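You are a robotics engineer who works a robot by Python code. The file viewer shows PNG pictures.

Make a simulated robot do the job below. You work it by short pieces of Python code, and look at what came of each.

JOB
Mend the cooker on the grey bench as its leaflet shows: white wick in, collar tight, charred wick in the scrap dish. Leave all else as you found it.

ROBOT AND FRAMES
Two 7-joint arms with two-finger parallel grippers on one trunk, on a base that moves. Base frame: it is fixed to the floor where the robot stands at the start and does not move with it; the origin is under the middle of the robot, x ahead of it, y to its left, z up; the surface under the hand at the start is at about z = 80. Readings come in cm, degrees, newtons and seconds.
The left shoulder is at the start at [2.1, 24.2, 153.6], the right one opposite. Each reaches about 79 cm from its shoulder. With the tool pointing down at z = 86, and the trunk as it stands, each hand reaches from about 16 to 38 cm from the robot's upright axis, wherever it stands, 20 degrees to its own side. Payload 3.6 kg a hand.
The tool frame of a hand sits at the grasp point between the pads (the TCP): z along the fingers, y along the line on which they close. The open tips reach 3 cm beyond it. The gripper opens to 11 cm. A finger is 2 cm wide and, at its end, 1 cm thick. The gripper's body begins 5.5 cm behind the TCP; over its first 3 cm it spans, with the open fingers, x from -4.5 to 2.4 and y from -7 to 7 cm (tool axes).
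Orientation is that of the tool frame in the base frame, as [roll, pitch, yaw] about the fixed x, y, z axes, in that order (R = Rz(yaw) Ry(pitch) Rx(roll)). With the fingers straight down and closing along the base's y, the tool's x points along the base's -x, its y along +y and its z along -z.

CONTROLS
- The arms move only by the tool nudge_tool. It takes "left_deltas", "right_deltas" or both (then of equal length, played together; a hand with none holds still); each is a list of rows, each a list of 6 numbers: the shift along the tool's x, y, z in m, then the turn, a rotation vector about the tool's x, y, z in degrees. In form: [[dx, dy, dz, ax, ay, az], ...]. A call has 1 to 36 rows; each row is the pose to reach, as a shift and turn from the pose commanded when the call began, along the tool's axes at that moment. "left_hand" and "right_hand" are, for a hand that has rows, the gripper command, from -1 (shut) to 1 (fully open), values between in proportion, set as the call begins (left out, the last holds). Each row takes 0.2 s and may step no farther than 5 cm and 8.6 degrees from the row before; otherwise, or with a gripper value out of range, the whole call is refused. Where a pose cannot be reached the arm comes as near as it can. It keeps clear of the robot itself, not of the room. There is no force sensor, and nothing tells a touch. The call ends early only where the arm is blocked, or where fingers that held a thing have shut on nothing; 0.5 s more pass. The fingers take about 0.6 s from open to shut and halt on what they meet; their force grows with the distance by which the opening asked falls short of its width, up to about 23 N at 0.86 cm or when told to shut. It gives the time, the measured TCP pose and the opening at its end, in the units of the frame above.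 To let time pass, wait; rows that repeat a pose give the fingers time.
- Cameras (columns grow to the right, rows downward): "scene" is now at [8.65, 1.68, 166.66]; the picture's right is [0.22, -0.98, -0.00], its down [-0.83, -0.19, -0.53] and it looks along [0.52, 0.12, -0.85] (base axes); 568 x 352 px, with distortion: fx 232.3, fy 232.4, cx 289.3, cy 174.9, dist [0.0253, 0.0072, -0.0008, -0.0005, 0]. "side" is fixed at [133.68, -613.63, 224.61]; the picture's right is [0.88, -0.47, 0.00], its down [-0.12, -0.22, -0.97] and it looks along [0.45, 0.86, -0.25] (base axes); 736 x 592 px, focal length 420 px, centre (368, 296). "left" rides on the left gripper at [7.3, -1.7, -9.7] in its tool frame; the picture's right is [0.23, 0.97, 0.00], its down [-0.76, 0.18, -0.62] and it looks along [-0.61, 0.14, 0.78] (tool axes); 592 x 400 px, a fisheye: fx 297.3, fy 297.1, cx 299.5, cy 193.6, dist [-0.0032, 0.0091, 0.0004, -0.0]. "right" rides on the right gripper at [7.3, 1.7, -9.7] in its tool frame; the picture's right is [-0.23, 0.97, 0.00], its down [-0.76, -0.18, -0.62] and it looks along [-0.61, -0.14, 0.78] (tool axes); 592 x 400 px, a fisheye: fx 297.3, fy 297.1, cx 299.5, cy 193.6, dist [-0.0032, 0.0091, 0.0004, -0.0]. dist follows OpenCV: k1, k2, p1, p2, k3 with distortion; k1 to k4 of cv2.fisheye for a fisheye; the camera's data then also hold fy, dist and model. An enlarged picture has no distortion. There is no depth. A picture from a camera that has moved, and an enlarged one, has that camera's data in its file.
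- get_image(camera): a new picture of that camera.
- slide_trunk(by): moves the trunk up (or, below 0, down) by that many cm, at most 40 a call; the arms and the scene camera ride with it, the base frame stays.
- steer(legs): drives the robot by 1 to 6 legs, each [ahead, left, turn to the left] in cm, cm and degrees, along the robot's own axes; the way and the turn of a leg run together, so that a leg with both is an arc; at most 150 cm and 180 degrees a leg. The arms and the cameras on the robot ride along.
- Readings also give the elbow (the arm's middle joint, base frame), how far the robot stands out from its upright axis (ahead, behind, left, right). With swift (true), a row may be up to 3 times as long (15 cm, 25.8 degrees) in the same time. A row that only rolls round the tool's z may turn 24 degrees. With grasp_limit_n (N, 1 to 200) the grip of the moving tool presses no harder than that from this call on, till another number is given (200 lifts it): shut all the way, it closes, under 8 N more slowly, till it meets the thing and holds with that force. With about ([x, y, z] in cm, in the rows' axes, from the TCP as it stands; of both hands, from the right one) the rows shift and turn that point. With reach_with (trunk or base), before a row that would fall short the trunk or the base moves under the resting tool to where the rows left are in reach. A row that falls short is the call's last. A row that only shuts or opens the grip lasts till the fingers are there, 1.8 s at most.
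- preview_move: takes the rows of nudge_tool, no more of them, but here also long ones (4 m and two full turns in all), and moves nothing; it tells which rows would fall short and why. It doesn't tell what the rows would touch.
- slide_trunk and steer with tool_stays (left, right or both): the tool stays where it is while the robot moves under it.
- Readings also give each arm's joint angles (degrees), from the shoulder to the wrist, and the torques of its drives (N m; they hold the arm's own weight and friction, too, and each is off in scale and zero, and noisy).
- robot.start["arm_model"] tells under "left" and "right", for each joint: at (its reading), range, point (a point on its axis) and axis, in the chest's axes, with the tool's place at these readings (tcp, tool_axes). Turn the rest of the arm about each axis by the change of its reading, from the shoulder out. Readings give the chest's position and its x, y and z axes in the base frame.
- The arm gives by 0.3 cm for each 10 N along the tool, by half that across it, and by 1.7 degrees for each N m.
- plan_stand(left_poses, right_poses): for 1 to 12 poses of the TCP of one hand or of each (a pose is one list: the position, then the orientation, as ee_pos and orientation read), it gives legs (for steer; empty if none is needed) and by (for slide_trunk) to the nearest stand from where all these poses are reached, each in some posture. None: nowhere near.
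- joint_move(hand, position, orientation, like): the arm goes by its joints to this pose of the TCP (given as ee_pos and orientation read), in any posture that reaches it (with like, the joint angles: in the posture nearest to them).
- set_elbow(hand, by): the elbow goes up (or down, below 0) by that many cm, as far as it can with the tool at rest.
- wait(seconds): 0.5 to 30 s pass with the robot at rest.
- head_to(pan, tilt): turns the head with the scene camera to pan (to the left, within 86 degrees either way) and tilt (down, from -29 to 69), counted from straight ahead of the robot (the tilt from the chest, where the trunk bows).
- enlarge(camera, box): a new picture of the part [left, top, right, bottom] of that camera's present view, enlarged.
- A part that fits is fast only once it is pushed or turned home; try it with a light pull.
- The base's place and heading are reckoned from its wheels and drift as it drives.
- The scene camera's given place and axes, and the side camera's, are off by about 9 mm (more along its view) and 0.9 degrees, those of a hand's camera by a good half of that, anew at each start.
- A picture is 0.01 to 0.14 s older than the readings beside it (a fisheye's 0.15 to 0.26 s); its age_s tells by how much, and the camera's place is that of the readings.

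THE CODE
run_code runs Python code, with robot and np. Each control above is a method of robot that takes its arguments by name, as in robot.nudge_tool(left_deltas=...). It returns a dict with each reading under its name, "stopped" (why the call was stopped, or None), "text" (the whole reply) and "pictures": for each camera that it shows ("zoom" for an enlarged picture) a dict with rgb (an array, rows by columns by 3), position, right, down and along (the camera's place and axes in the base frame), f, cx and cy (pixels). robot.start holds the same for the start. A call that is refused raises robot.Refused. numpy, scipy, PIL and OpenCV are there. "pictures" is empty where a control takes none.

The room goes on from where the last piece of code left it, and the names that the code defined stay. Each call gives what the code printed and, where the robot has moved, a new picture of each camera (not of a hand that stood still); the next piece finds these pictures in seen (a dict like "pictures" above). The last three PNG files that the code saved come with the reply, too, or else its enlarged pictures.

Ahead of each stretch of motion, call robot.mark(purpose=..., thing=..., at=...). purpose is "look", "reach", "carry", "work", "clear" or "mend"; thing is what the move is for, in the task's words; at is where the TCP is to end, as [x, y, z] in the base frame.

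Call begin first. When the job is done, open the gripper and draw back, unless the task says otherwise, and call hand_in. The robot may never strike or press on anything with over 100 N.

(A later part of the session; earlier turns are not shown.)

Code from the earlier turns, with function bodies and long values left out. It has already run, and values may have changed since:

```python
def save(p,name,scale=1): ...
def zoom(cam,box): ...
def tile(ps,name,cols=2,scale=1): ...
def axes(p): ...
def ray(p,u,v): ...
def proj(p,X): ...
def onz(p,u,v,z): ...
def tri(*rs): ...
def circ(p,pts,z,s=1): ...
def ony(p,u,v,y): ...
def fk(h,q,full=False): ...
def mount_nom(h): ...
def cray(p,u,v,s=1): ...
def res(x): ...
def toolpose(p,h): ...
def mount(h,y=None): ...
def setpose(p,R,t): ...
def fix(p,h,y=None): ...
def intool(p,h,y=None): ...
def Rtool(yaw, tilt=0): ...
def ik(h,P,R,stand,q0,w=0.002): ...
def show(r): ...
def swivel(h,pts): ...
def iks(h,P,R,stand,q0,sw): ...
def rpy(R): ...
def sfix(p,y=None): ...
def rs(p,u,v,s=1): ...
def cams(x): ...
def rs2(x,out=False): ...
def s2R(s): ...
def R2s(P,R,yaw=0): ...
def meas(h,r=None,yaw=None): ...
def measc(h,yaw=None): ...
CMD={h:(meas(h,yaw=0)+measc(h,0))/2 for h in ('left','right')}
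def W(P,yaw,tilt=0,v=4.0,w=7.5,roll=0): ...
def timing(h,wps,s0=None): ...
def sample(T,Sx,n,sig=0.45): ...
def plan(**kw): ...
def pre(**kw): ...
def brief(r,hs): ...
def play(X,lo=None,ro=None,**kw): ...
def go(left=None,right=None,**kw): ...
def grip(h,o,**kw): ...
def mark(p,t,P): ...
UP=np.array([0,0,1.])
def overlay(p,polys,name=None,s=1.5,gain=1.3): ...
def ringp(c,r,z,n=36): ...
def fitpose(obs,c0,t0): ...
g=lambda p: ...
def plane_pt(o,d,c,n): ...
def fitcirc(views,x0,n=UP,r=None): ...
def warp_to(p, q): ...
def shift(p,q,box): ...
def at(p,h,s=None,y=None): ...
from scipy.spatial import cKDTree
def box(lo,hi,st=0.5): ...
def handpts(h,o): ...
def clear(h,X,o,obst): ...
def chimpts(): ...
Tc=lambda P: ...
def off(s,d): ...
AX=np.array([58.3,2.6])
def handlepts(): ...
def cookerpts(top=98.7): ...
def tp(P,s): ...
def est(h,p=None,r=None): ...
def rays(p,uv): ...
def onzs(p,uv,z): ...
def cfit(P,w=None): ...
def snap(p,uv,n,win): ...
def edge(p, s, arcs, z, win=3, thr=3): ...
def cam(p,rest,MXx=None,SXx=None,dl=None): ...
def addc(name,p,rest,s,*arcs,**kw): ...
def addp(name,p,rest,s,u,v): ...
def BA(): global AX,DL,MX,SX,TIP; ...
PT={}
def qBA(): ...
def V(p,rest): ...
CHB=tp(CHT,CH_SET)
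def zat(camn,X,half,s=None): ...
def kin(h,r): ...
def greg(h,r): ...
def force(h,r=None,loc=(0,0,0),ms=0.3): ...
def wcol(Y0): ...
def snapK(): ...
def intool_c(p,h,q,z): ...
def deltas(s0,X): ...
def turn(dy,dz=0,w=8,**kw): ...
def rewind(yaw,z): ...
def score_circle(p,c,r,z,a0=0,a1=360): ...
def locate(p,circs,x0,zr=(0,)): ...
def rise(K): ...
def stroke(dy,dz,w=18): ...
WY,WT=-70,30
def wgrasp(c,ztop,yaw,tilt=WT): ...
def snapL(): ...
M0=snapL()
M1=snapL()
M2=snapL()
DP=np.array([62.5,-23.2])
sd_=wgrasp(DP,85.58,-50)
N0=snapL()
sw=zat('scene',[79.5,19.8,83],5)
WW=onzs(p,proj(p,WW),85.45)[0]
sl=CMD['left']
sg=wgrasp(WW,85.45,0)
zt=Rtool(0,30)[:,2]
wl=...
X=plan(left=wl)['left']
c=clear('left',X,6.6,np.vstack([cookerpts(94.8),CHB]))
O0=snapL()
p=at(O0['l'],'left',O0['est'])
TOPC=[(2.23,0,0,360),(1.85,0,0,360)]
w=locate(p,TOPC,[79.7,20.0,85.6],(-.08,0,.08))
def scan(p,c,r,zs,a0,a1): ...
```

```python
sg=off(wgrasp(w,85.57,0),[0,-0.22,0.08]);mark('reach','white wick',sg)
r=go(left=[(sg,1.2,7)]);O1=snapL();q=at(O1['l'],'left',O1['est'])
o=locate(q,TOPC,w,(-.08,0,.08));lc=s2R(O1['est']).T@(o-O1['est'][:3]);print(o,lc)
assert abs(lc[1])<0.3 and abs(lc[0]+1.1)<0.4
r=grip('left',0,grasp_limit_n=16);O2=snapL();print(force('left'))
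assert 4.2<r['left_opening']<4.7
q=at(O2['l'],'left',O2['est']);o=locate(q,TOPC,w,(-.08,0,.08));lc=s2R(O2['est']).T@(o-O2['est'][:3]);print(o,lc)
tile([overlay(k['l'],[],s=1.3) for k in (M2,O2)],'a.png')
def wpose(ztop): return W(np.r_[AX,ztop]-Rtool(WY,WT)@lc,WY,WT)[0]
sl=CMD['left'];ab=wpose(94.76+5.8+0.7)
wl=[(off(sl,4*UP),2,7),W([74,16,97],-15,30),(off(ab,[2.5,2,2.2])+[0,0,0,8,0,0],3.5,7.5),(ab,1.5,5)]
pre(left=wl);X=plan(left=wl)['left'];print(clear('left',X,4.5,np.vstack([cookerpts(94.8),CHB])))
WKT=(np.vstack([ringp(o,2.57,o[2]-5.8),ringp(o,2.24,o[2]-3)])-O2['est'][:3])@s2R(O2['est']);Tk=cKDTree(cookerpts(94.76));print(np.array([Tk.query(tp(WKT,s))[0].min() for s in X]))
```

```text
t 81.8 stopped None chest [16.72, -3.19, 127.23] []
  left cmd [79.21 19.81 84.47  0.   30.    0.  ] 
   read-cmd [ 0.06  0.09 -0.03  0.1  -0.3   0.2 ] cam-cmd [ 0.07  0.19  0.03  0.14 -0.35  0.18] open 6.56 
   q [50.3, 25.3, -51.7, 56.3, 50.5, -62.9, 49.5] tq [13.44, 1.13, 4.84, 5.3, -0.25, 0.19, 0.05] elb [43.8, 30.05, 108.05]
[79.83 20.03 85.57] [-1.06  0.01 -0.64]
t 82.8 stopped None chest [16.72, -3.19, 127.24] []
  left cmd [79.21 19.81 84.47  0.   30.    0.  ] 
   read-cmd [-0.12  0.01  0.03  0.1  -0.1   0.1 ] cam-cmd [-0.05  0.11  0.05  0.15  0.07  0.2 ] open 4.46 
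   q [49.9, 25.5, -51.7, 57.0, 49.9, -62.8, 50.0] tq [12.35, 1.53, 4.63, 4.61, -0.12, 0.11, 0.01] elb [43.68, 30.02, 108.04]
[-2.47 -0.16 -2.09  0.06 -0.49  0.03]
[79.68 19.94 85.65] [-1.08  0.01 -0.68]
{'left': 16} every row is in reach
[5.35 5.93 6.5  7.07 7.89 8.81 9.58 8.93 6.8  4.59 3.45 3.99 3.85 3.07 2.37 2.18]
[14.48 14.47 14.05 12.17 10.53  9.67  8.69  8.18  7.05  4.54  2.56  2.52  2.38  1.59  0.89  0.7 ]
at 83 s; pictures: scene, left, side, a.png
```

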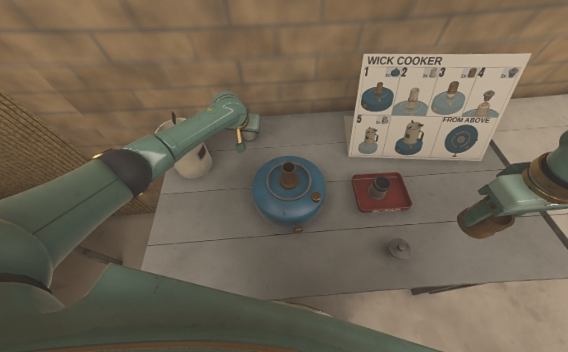

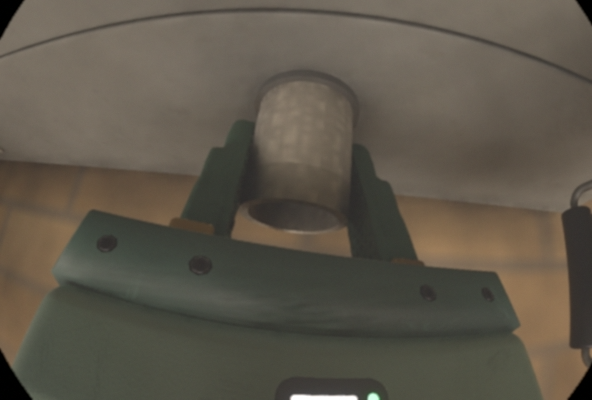

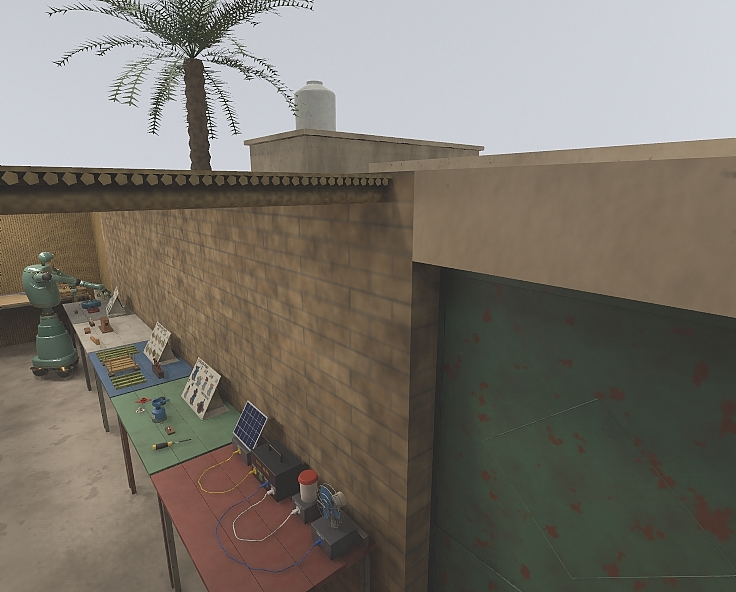

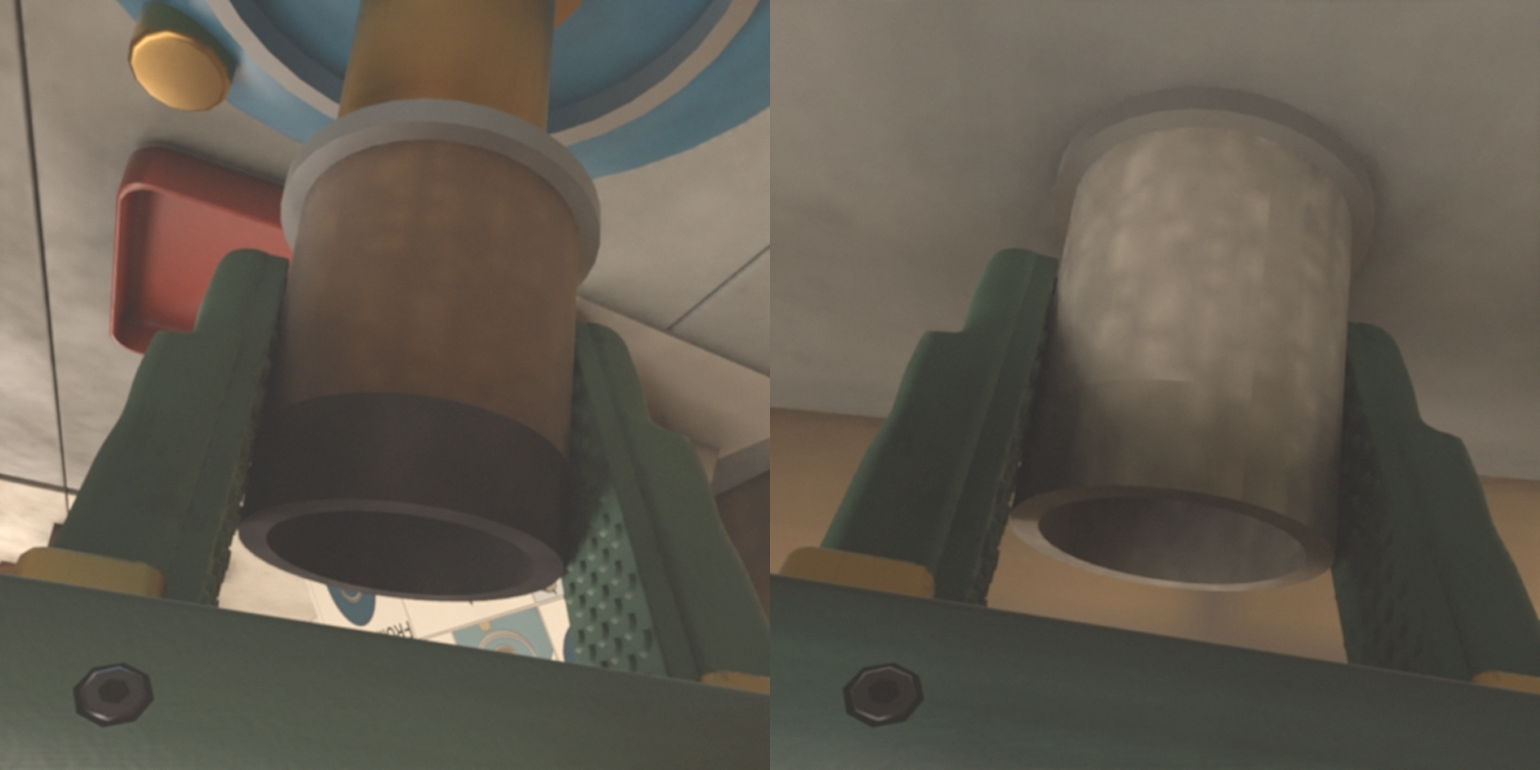

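```python
wl=[(off(sl,4*UP),2,7),W([74.5,16,98],-15,30),(off(ab,[2.5,2,2.4])+[0,0,0,8,0,0],3.5,7.5),(ab,1.5,5)]
mark('carry','white wick',wpose(94.76))
r=go(left=wl)
P0=snapL();P0['l2']=zoom('left',[205,0,405,160]);P0['s']=zat('scene',np.r_[AX,96],6)
def align(K):
    e=K['est'];y=e[3];a=at(K['l'],'left',e);b=at(K['l2'],'left',e);s=sfix(K['s']);t0=e[:3]+s2R(e)@lc
    top=locate(a,TOPC,t0,(-.08,0,.08));fl=locate(a,[(2.57,0,y+95,y+265),(2.57,0.4,y+75,y+285)],top-5.8*UP,(-.08,0,.08))
    tk=locate(b,[(6.06,0,y+25,y+110),(5.55,0,y+25,y+110),(6.06,0,y-110,y-45),(5.55,0,y-110,y-45)],np.r_[AX,88.59],(-.08,0,.08))
    print('hand cam: top',top,'flange',fl,'tank',tk)
    top2=locate(s,[(2.23,0,-150,20),(1.85,0,-160,20)],top);fl2=locate(s,[(2.57,0,110,200),(2.57,.4,110,190),(2.57,.4,-85,-55)],fl);tk2=locate(s,[(6.06,0,60,120),(5.55,0,60,120),(6.06,0,-100,-40),(5.55,0,-100,-40)],np.r_[AX,88.59])
    f=lambda X,z:onzs(s,proj(s,X),z)[0]
    print('scene: top',f(top2,top[2]),'flange',f(fl2,fl[2]),'tank',f(tk2,tk[2]))
    return top,fl,tk,b,s
align(M2);top,fl,tk,b,s=align(P0)
pl=[ringp(top,2.23,top[2]),ringp(fl,2.57,fl[2]),ringp(tk,6.06,tk[2],60),ringp(tk,1.67,tk[2]+6.17),ringp(tk,1.67,tk[2]+3)]
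overlay(b,pl,'a.png',2);overlay(s,pl,'b.png',2)
```

```text
t 86.4 stopped None chest [16.7, -3.19, 127.27] []
  left cmd [ 58.08   3.17 100.13 -70.    30.     0.  ] 
   read-cmd [ 0.07 -0.14 -0.15  0.2  -0.2  -0.1 ] cam-cmd [ 0.02 -0.05 -0.04  0.3  -0.06 -0.1 ] open 4.46 
   q [49.9, 39.2, -55.8, 115.8, 88.4, -90.0, 23.8] tq [9.99, 0.83, 7.2, 4.12, 0.13, 0.36, 0.0] elb [41.48, 36.84, 110.3]
hand cam: top [ 58.47   2.48 101.7 ] flange [58.43  2.52 95.95] tank [58.24  2.72 88.47]
scene: top [ 58.53   2.7  101.7 ] flange [58.49  2.69 95.95] tank [58.37  2.59 88.47]
hand cam: top [ 58.31   2.56 101.17] flange [58.28  2.59 95.41] tank [58.09  2.46 88.65]
scene: top [ 58.31   2.74 101.17] flange [58.31  2.77 95.41] tank [58.27  2.58 88.65]
at 86 s; pictures: scene, left, side, a.png, b.png
```

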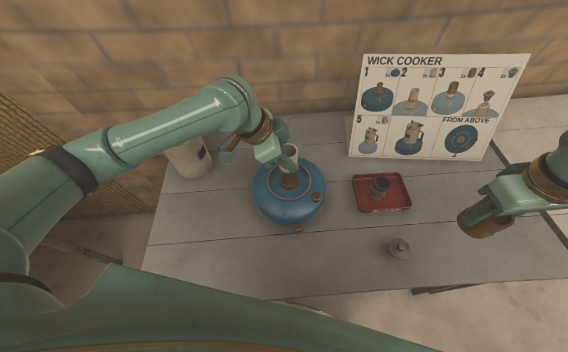

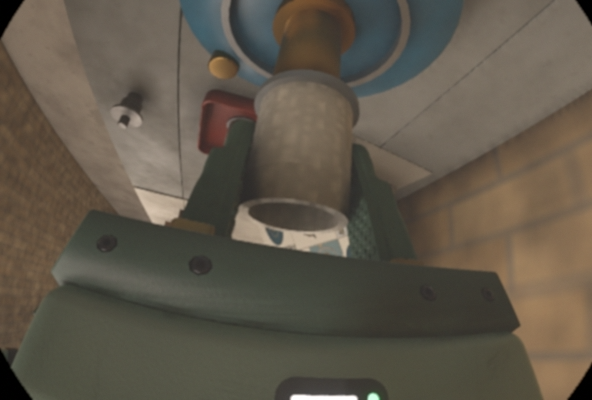

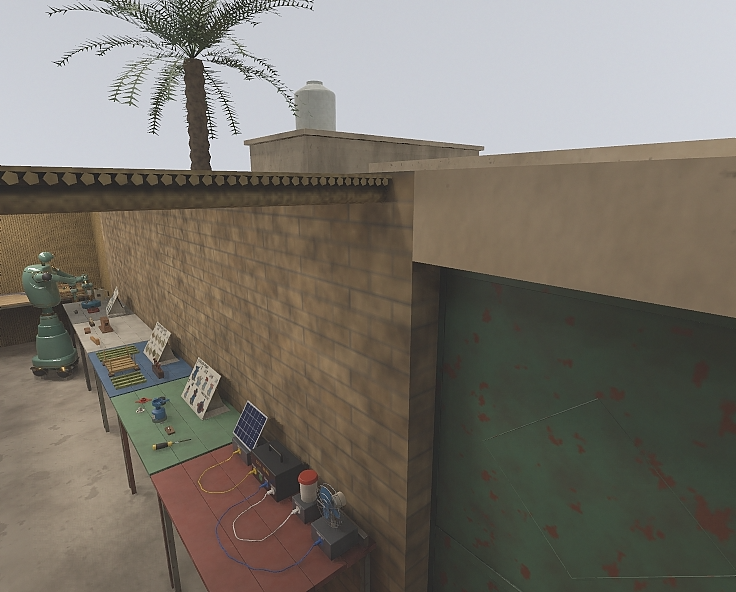

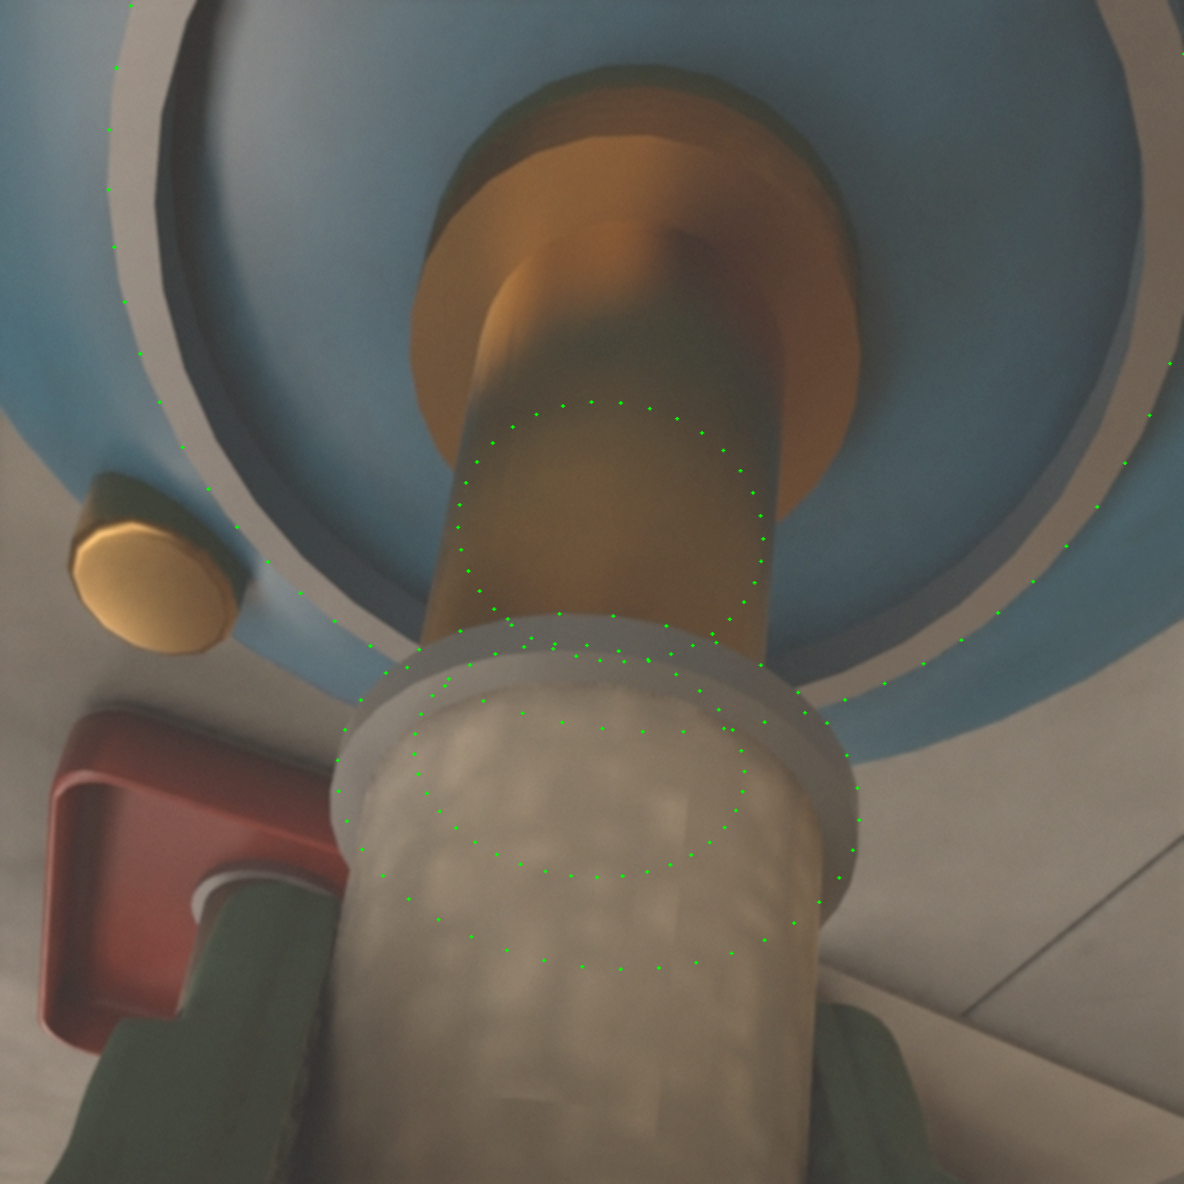

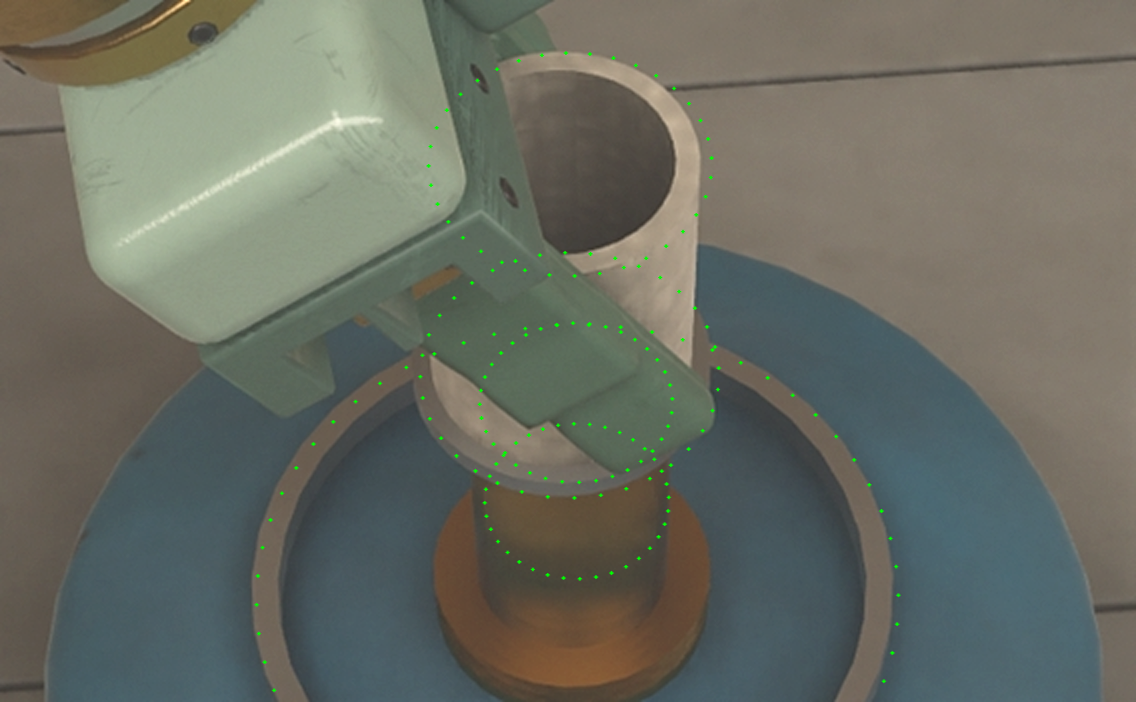

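```python
s1=off(CMD['left'],[-0.16,-0.18,-0.35]);r=go(left=[(s1,0.3,7)])
def snapP():
    K=snapL();K['l2']=zoom('left',[205,0,405,160]);K['s']=zat('scene',np.r_[AX,96],6);return K
P1=snapP();top,fl,tk,b,s=align(P1);print(force('left'))
pl=[ringp(top,2.23,top[2]),ringp(fl,2.57,fl[2]),ringp(tk,6.06,tk[2],60),ringp(tk,1.67,tk[2]+6.17),ringp(tk,1.67,tk[2]+3)]
overlay(b,pl,'a.png',1.5)
```

```text
t 87.4 stopped None chest [16.71, -3.18, 127.27] []
  left cmd [ 57.92   2.99  99.78 -70.    30.     0.  ] 
   read-cmd [ 0.08 -0.15 -0.17  0.2  -0.2  -0.1 ] cam-cmd [-0.03  0.03 -0.12  0.36 -0.15 -0.21] open 4.46 
   q [49.6, 39.0, -56.1, 116.0, 87.7, -89.8, 24.0] tq [9.73, 0.71, 7.04, 4.38, -0.01, 0.31, 0.06] elb [41.36, 36.83, 109.76]
hand cam: top [ 58.13   2.41 100.77] flange [58.09  2.45 95.01] tank [58.16  2.5  88.55]
scene: top [ 58.23   2.59 100.77] flange [58.21  2.6  95.01] tank [58.32  2.58 88.55]
[-2.1   0.98  0.15 -0.17 -0.38  0.23]
at 87 s; pictures: scene, side, a.png
```

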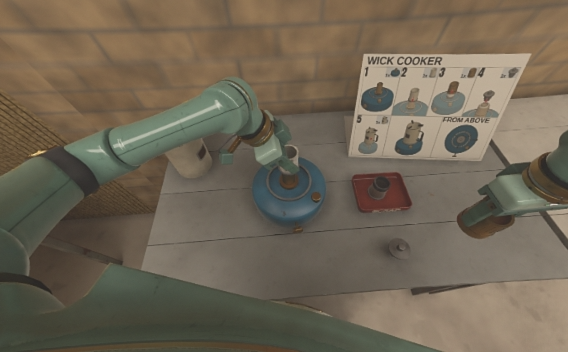

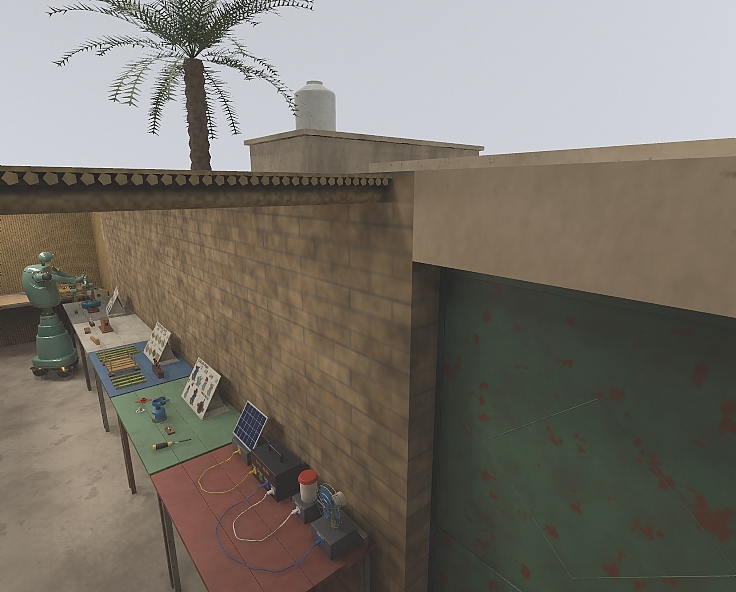

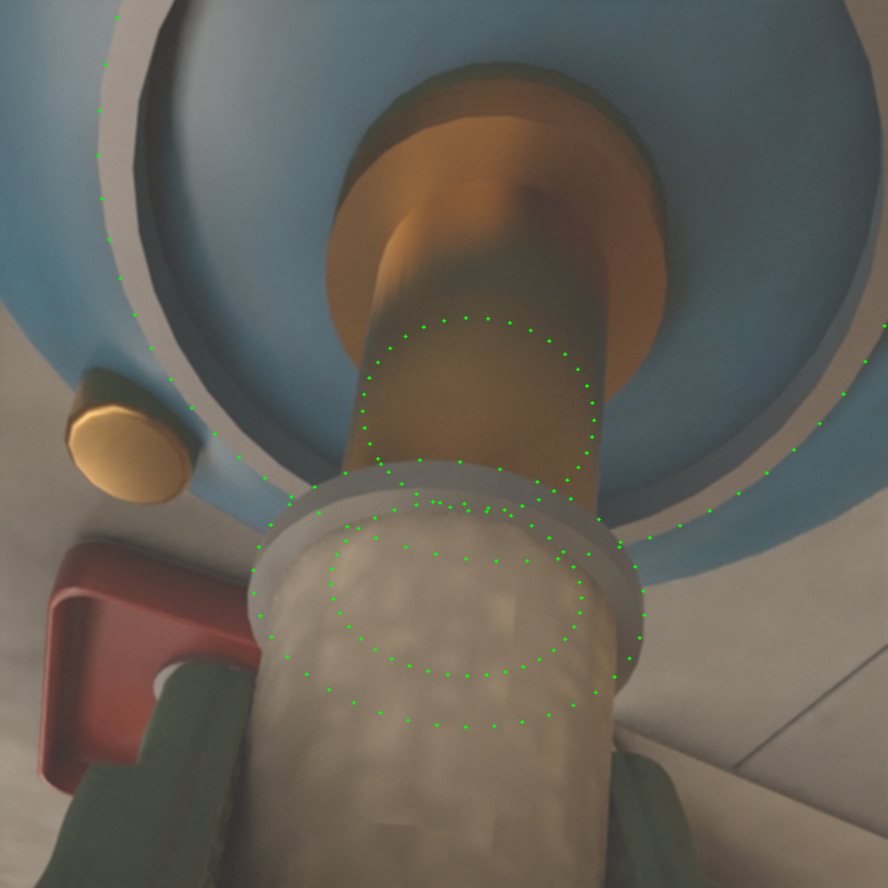

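```python
s1=off(CMD['left'],[0.07,0.01,-0.1]);r=go(left=[(s1,0.15,7),(off(s1,-0.9*UP),0.4,7)])
Fz=force('left');print(Fz);K=snapL();q=at(K['l'],'left',K['est']);o=locate(q,TOPC,K['est'][:3]+s2R(K['est'])@lc,(-.08,0,.08,.2,.35));l2=s2R(K['est']).T@(o-K['est'][:3]);print(o,l2)
if Fz[2]>-5 and np.linalg.norm(l2-lc)<0.15:
    s2=CMD['left'].copy();s2[2]=93.55
    r=go(left=[(off(s2,0.8*UP),1.1,7),(s2,0.4,7)]);print(force('left'));K=snapL()
    q=at(K['l'],'left',K['est']);o=locate(q,TOPC,K['est'][:3]+s2R(K['est'])@lc,(-.08,0,.08));print(o,s2R(K['est']).T@(o-K['est'][:3]),locate(q,[(1.67,0,0,360),(1.45,0,0,360)],np.r_[AX,94.75]))
P2=K;tile([overlay(k['l'],[],s=1.3) for k in (M1,K)],'a.png');overlay(K['s2'],[],'b.png',2)
```

```text
t 88.7 stopped None chest [16.7, -3.19, 127.27] []
  left cmd [ 57.99   3.    98.78 -70.    30.     0.  ] 
   read-cmd [ 0.1  -0.05 -0.17  0.2  -0.2  -0.1 ] cam-cmd [ 0.14 -0.1  -0.11  0.4  -0.1  -0.13] open 4.46 
   q [48.2, 38.9, -56.2, 115.1, 86.2, -88.5, 22.5] tq [10.01, 0.72, 6.99, 4.62, -0.02, 0.32, 0.04] elb [41.05, 36.64, 109.33]
[-2.    0.78  0.49 -0.12 -0.38  0.21]
[58.3   2.41 99.78] [-1.1   0.02 -0.66]
t 90.4 stopped None chest [16.66, -3.17, 127.28] []
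  left cmd [ 57.99   3.    93.55 -70.    30.     0.  ] 
   read-cmd [ 0.14 -0.04  0.04  0.3  -0.    0.  ] cam-cmd [ 0.06  0.12  0.17  0.32  0.08 -0.05] open 4.46 
   q [42.6, 37.6, -56.9, 110.3, 79.2, -81.7, 15.6] tq [8.18, 1.41, 5.58, 4.19, 0.02, 0.17, -0.03] elb [39.36, 36.19, 107.75]
[-1.17  1.28 -3.89 -0.41 -0.31  0.04]
[58.26  2.55 94.8 ] [-1.08  0.01 -0.68] [58.24  2.6  94.74]
at 90 s; pictures: scene, left, side, a.png, b.png
```

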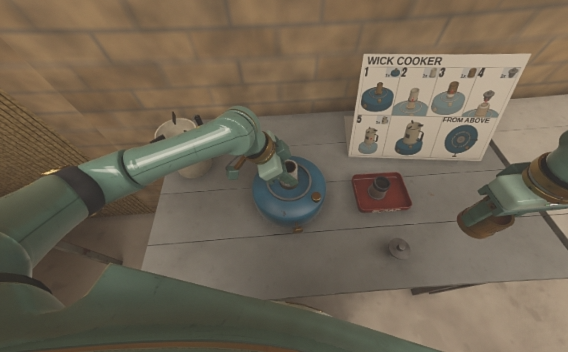

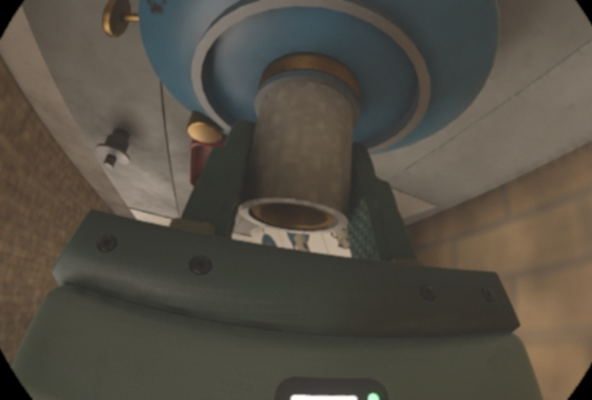

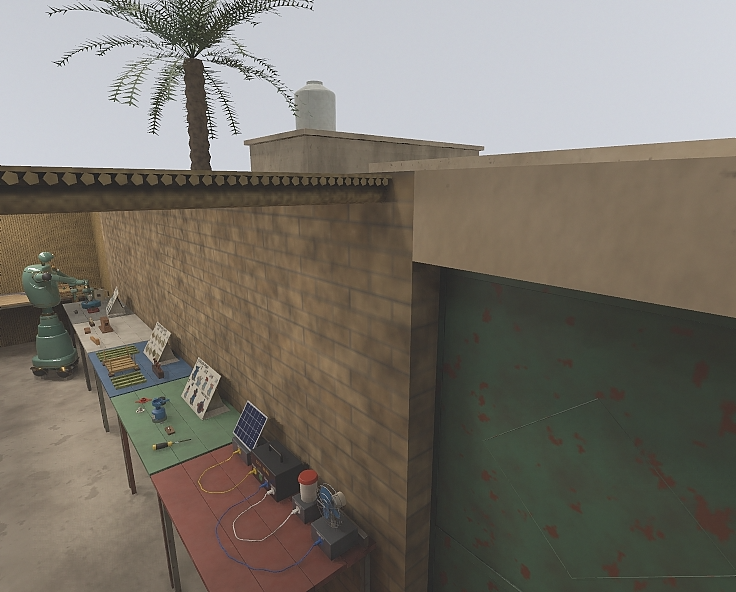

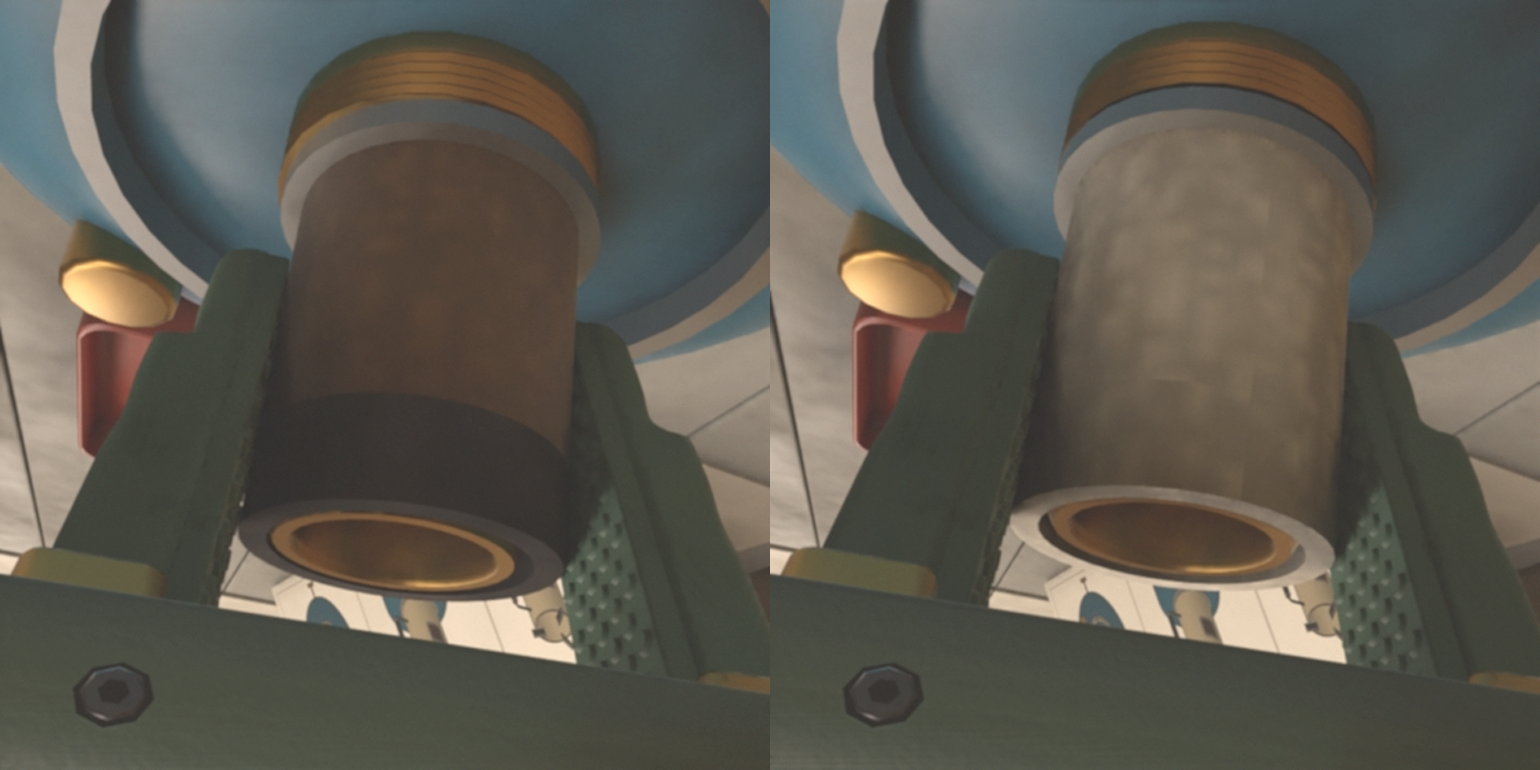

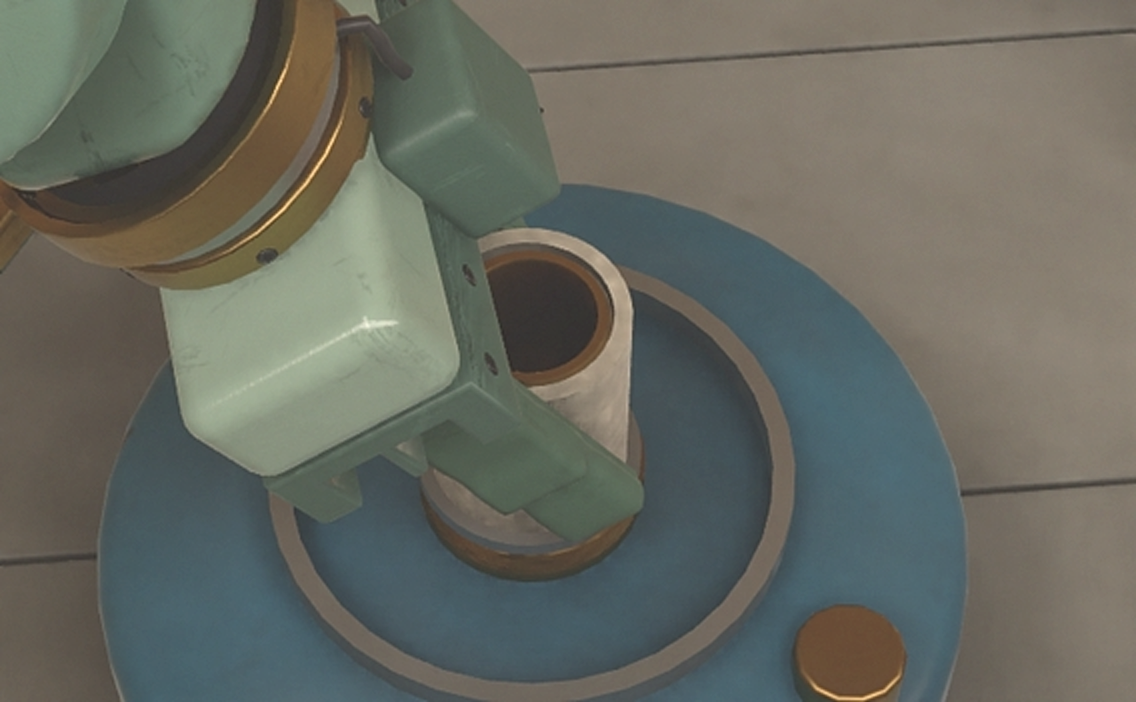

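```python
mark('work','white wick',off(CMD['left'],-0.1*UP))
r=go(left=[(off(CMD['left'],-0.28*UP),0.2,7)]);print(force('left'));K=snapL()
def wchk(K):
    q=at(K['l'],'left',K['est']);o=locate(q,TOPC,np.r_[AX,94.78],(-.08,0,.08));t=locate(q,[(1.67,0,-160,20),(1.45,0,0,360)],np.r_[AX,94.75],(-.08,0,.08));print(o,t,np.round(o-t,3).tolist())
for k in (M0,M1,P2,K):wchk(k)
P3=K;tile([overlay(k['l'],[],s=1.3) for k in (P2,K)],'a.png')
overlay(zoom('left',[245,40,375,130]),[],'b.png',2,1.6);overlay(zat('right',np.r_[AX,89.5],4.5),[],'c.png',1.5,1.4)
```

```text
t 91.1 stopped None chest [16.7, -3.26, 127.32] []
  left cmd [ 57.99   3.    93.27 -70.    30.     0.  ] 
   read-cmd [ 0.13 -0.03  0.31  0.2   0.1   0.2 ] cam-cmd [ 0.06  0.13  0.45  0.31  0.17 -0.  ] open 4.46 
   q [42.5, 37.7, -56.9, 110.3, 79.1, -81.6, 15.5] tq [5.86, 1.31, 2.35, 1.49, 0.03, -0.19, -0.01] elb [39.36, 36.19, 107.75]
[  2.55  -2.78 -14.83  -0.3    0.14  -0.16]
[58.24  2.65 94.75] [58.23  2.68 94.76] [0.009, -0.033, -0.01]
[58.28  2.47 94.77] [58.29  2.69 94.78] [-0.017, -0.222, -0.005]
[58.26  2.55 94.8 ] [57.7   3.58 95.16] [0.561, -1.027, -0.354]
[58.25  2.57 94.8 ] [57.97  2.95 94.98] [0.276, -0.375, -0.18]
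at 91 s; pictures: scene, side, a.png, b.png, c.png
```

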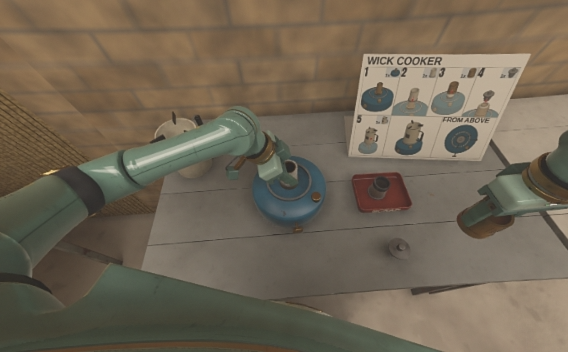

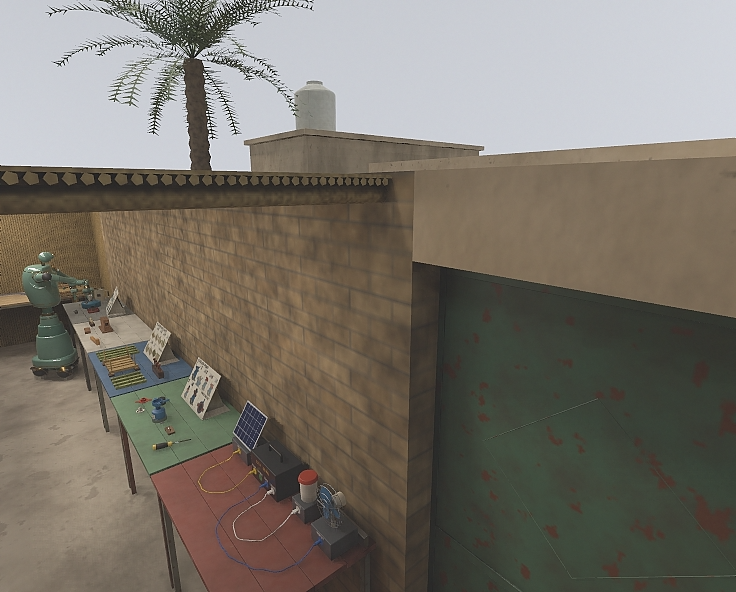

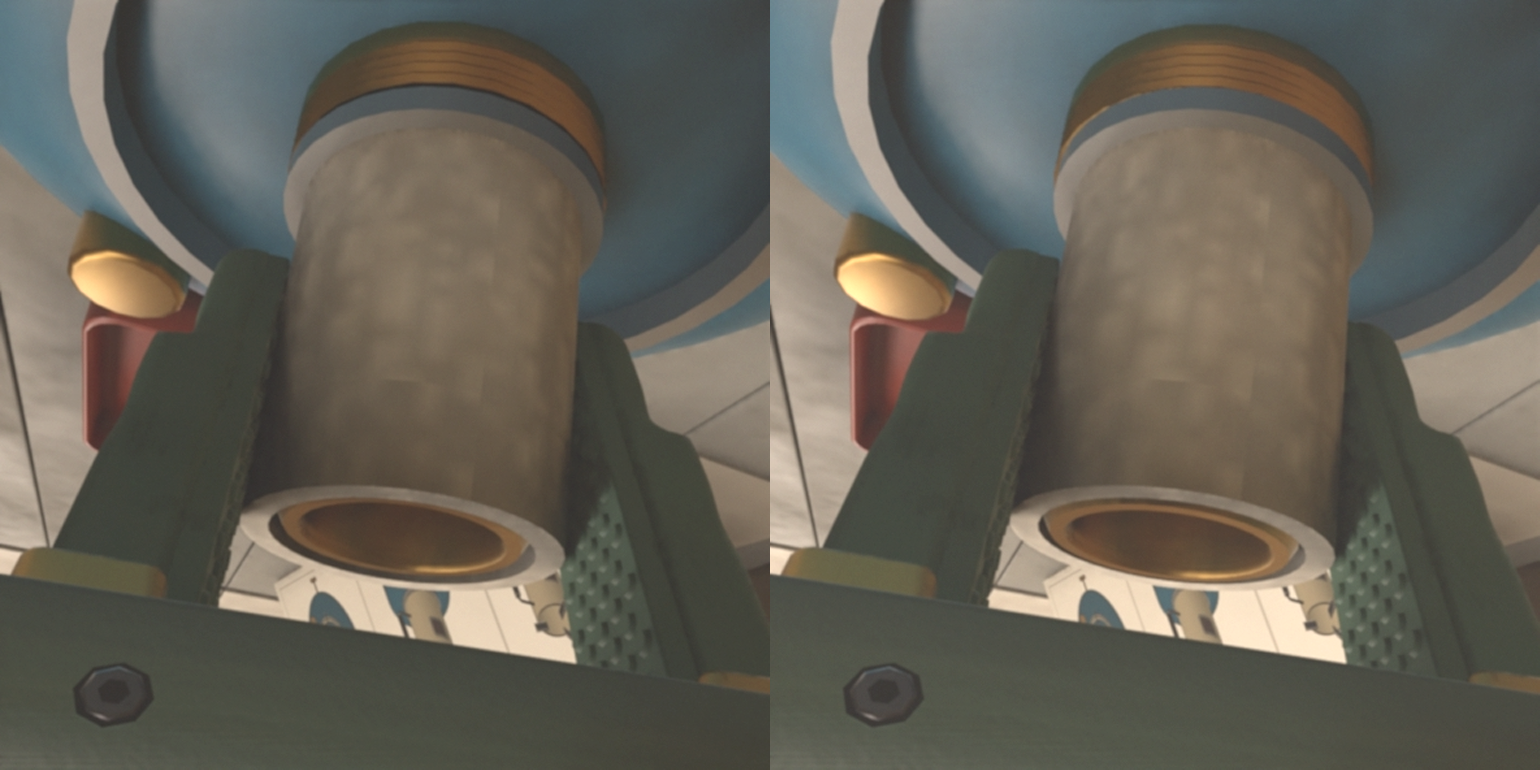

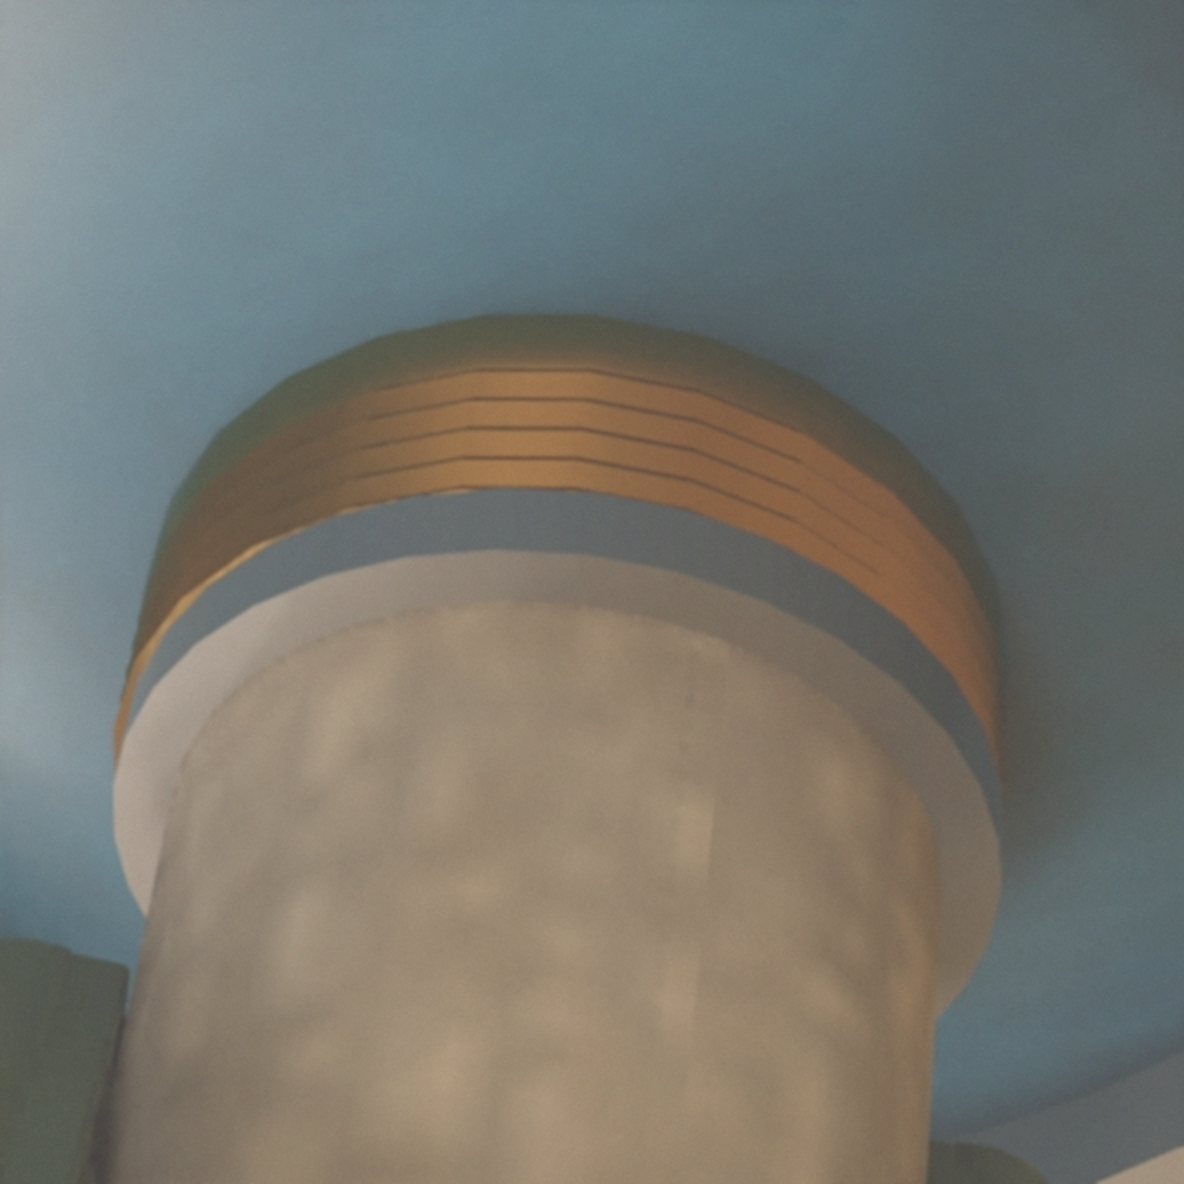

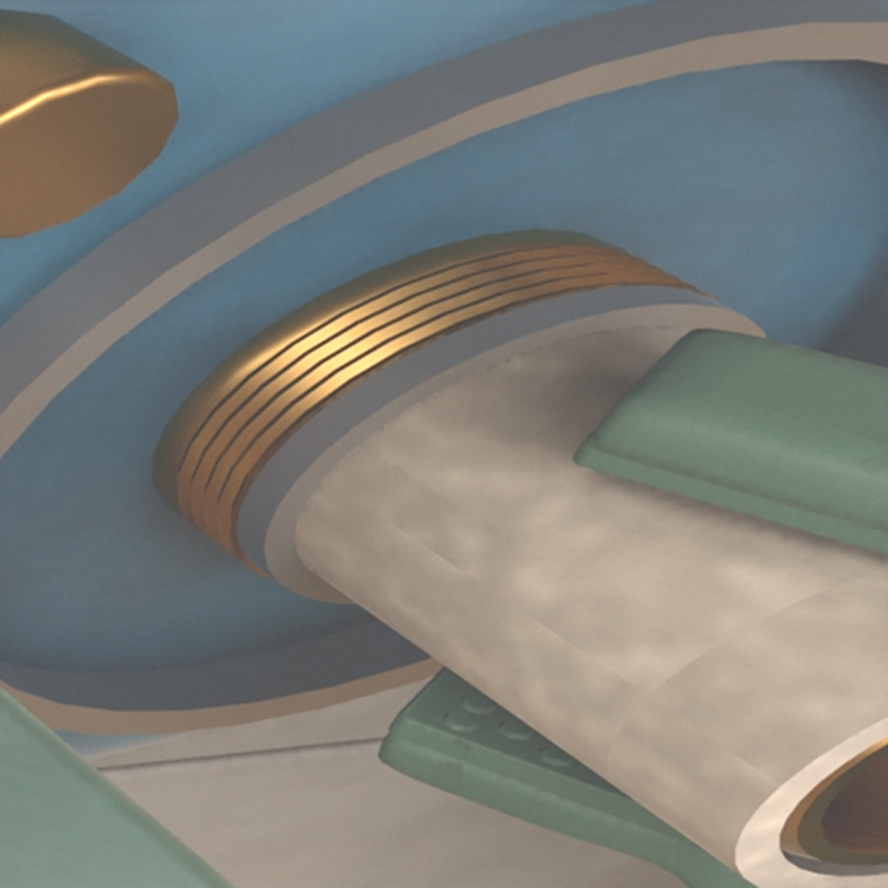

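```python
zA=zoom('left',[245,40,375,130]);zB=zat('right',np.r_[AX,89.5],4.5)
mark('work','white wick',off(CMD['left'],0.55*UP))
r=go(left=[(off(CMD['left'],0.55*UP),0.3,7)]);print(force('left'));P4=snapL()
tile([overlay(k['l'],[],s=1.3) for k in (P3,P4)],'a.png')
tile([overlay(k,[],s=1.3,gain=1.5) for k in (zA,zoom('left',[245,40,375,130]),zB,zat('right',np.r_[AX,89.5],4.5))],'b.png')
```

```text
t 92.1 stopped None chest [16.67, -3.16, 127.22] []
  left cmd [ 57.99   3.    93.82 -70.    30.     0.  ] 
   read-cmd [ 0.06 -0.   -0.2   0.3  -0.    0.  ] cam-cmd [-0.03  0.21 -0.18  0.28 -0.06  0.01] open 4.46 
   q [42.6, 37.8, -56.9, 110.6, 79.3, -81.7, 15.7] tq [9.97, 1.78, 6.33, 5.63, 0.3, 0.09, 0.09] elb [39.06, 36.53, 107.53]
[-4.59  3.51  2.52 -0.08 -0.28  0.22]
at 92 s; pictures: scene, side, a.png, b.png
```

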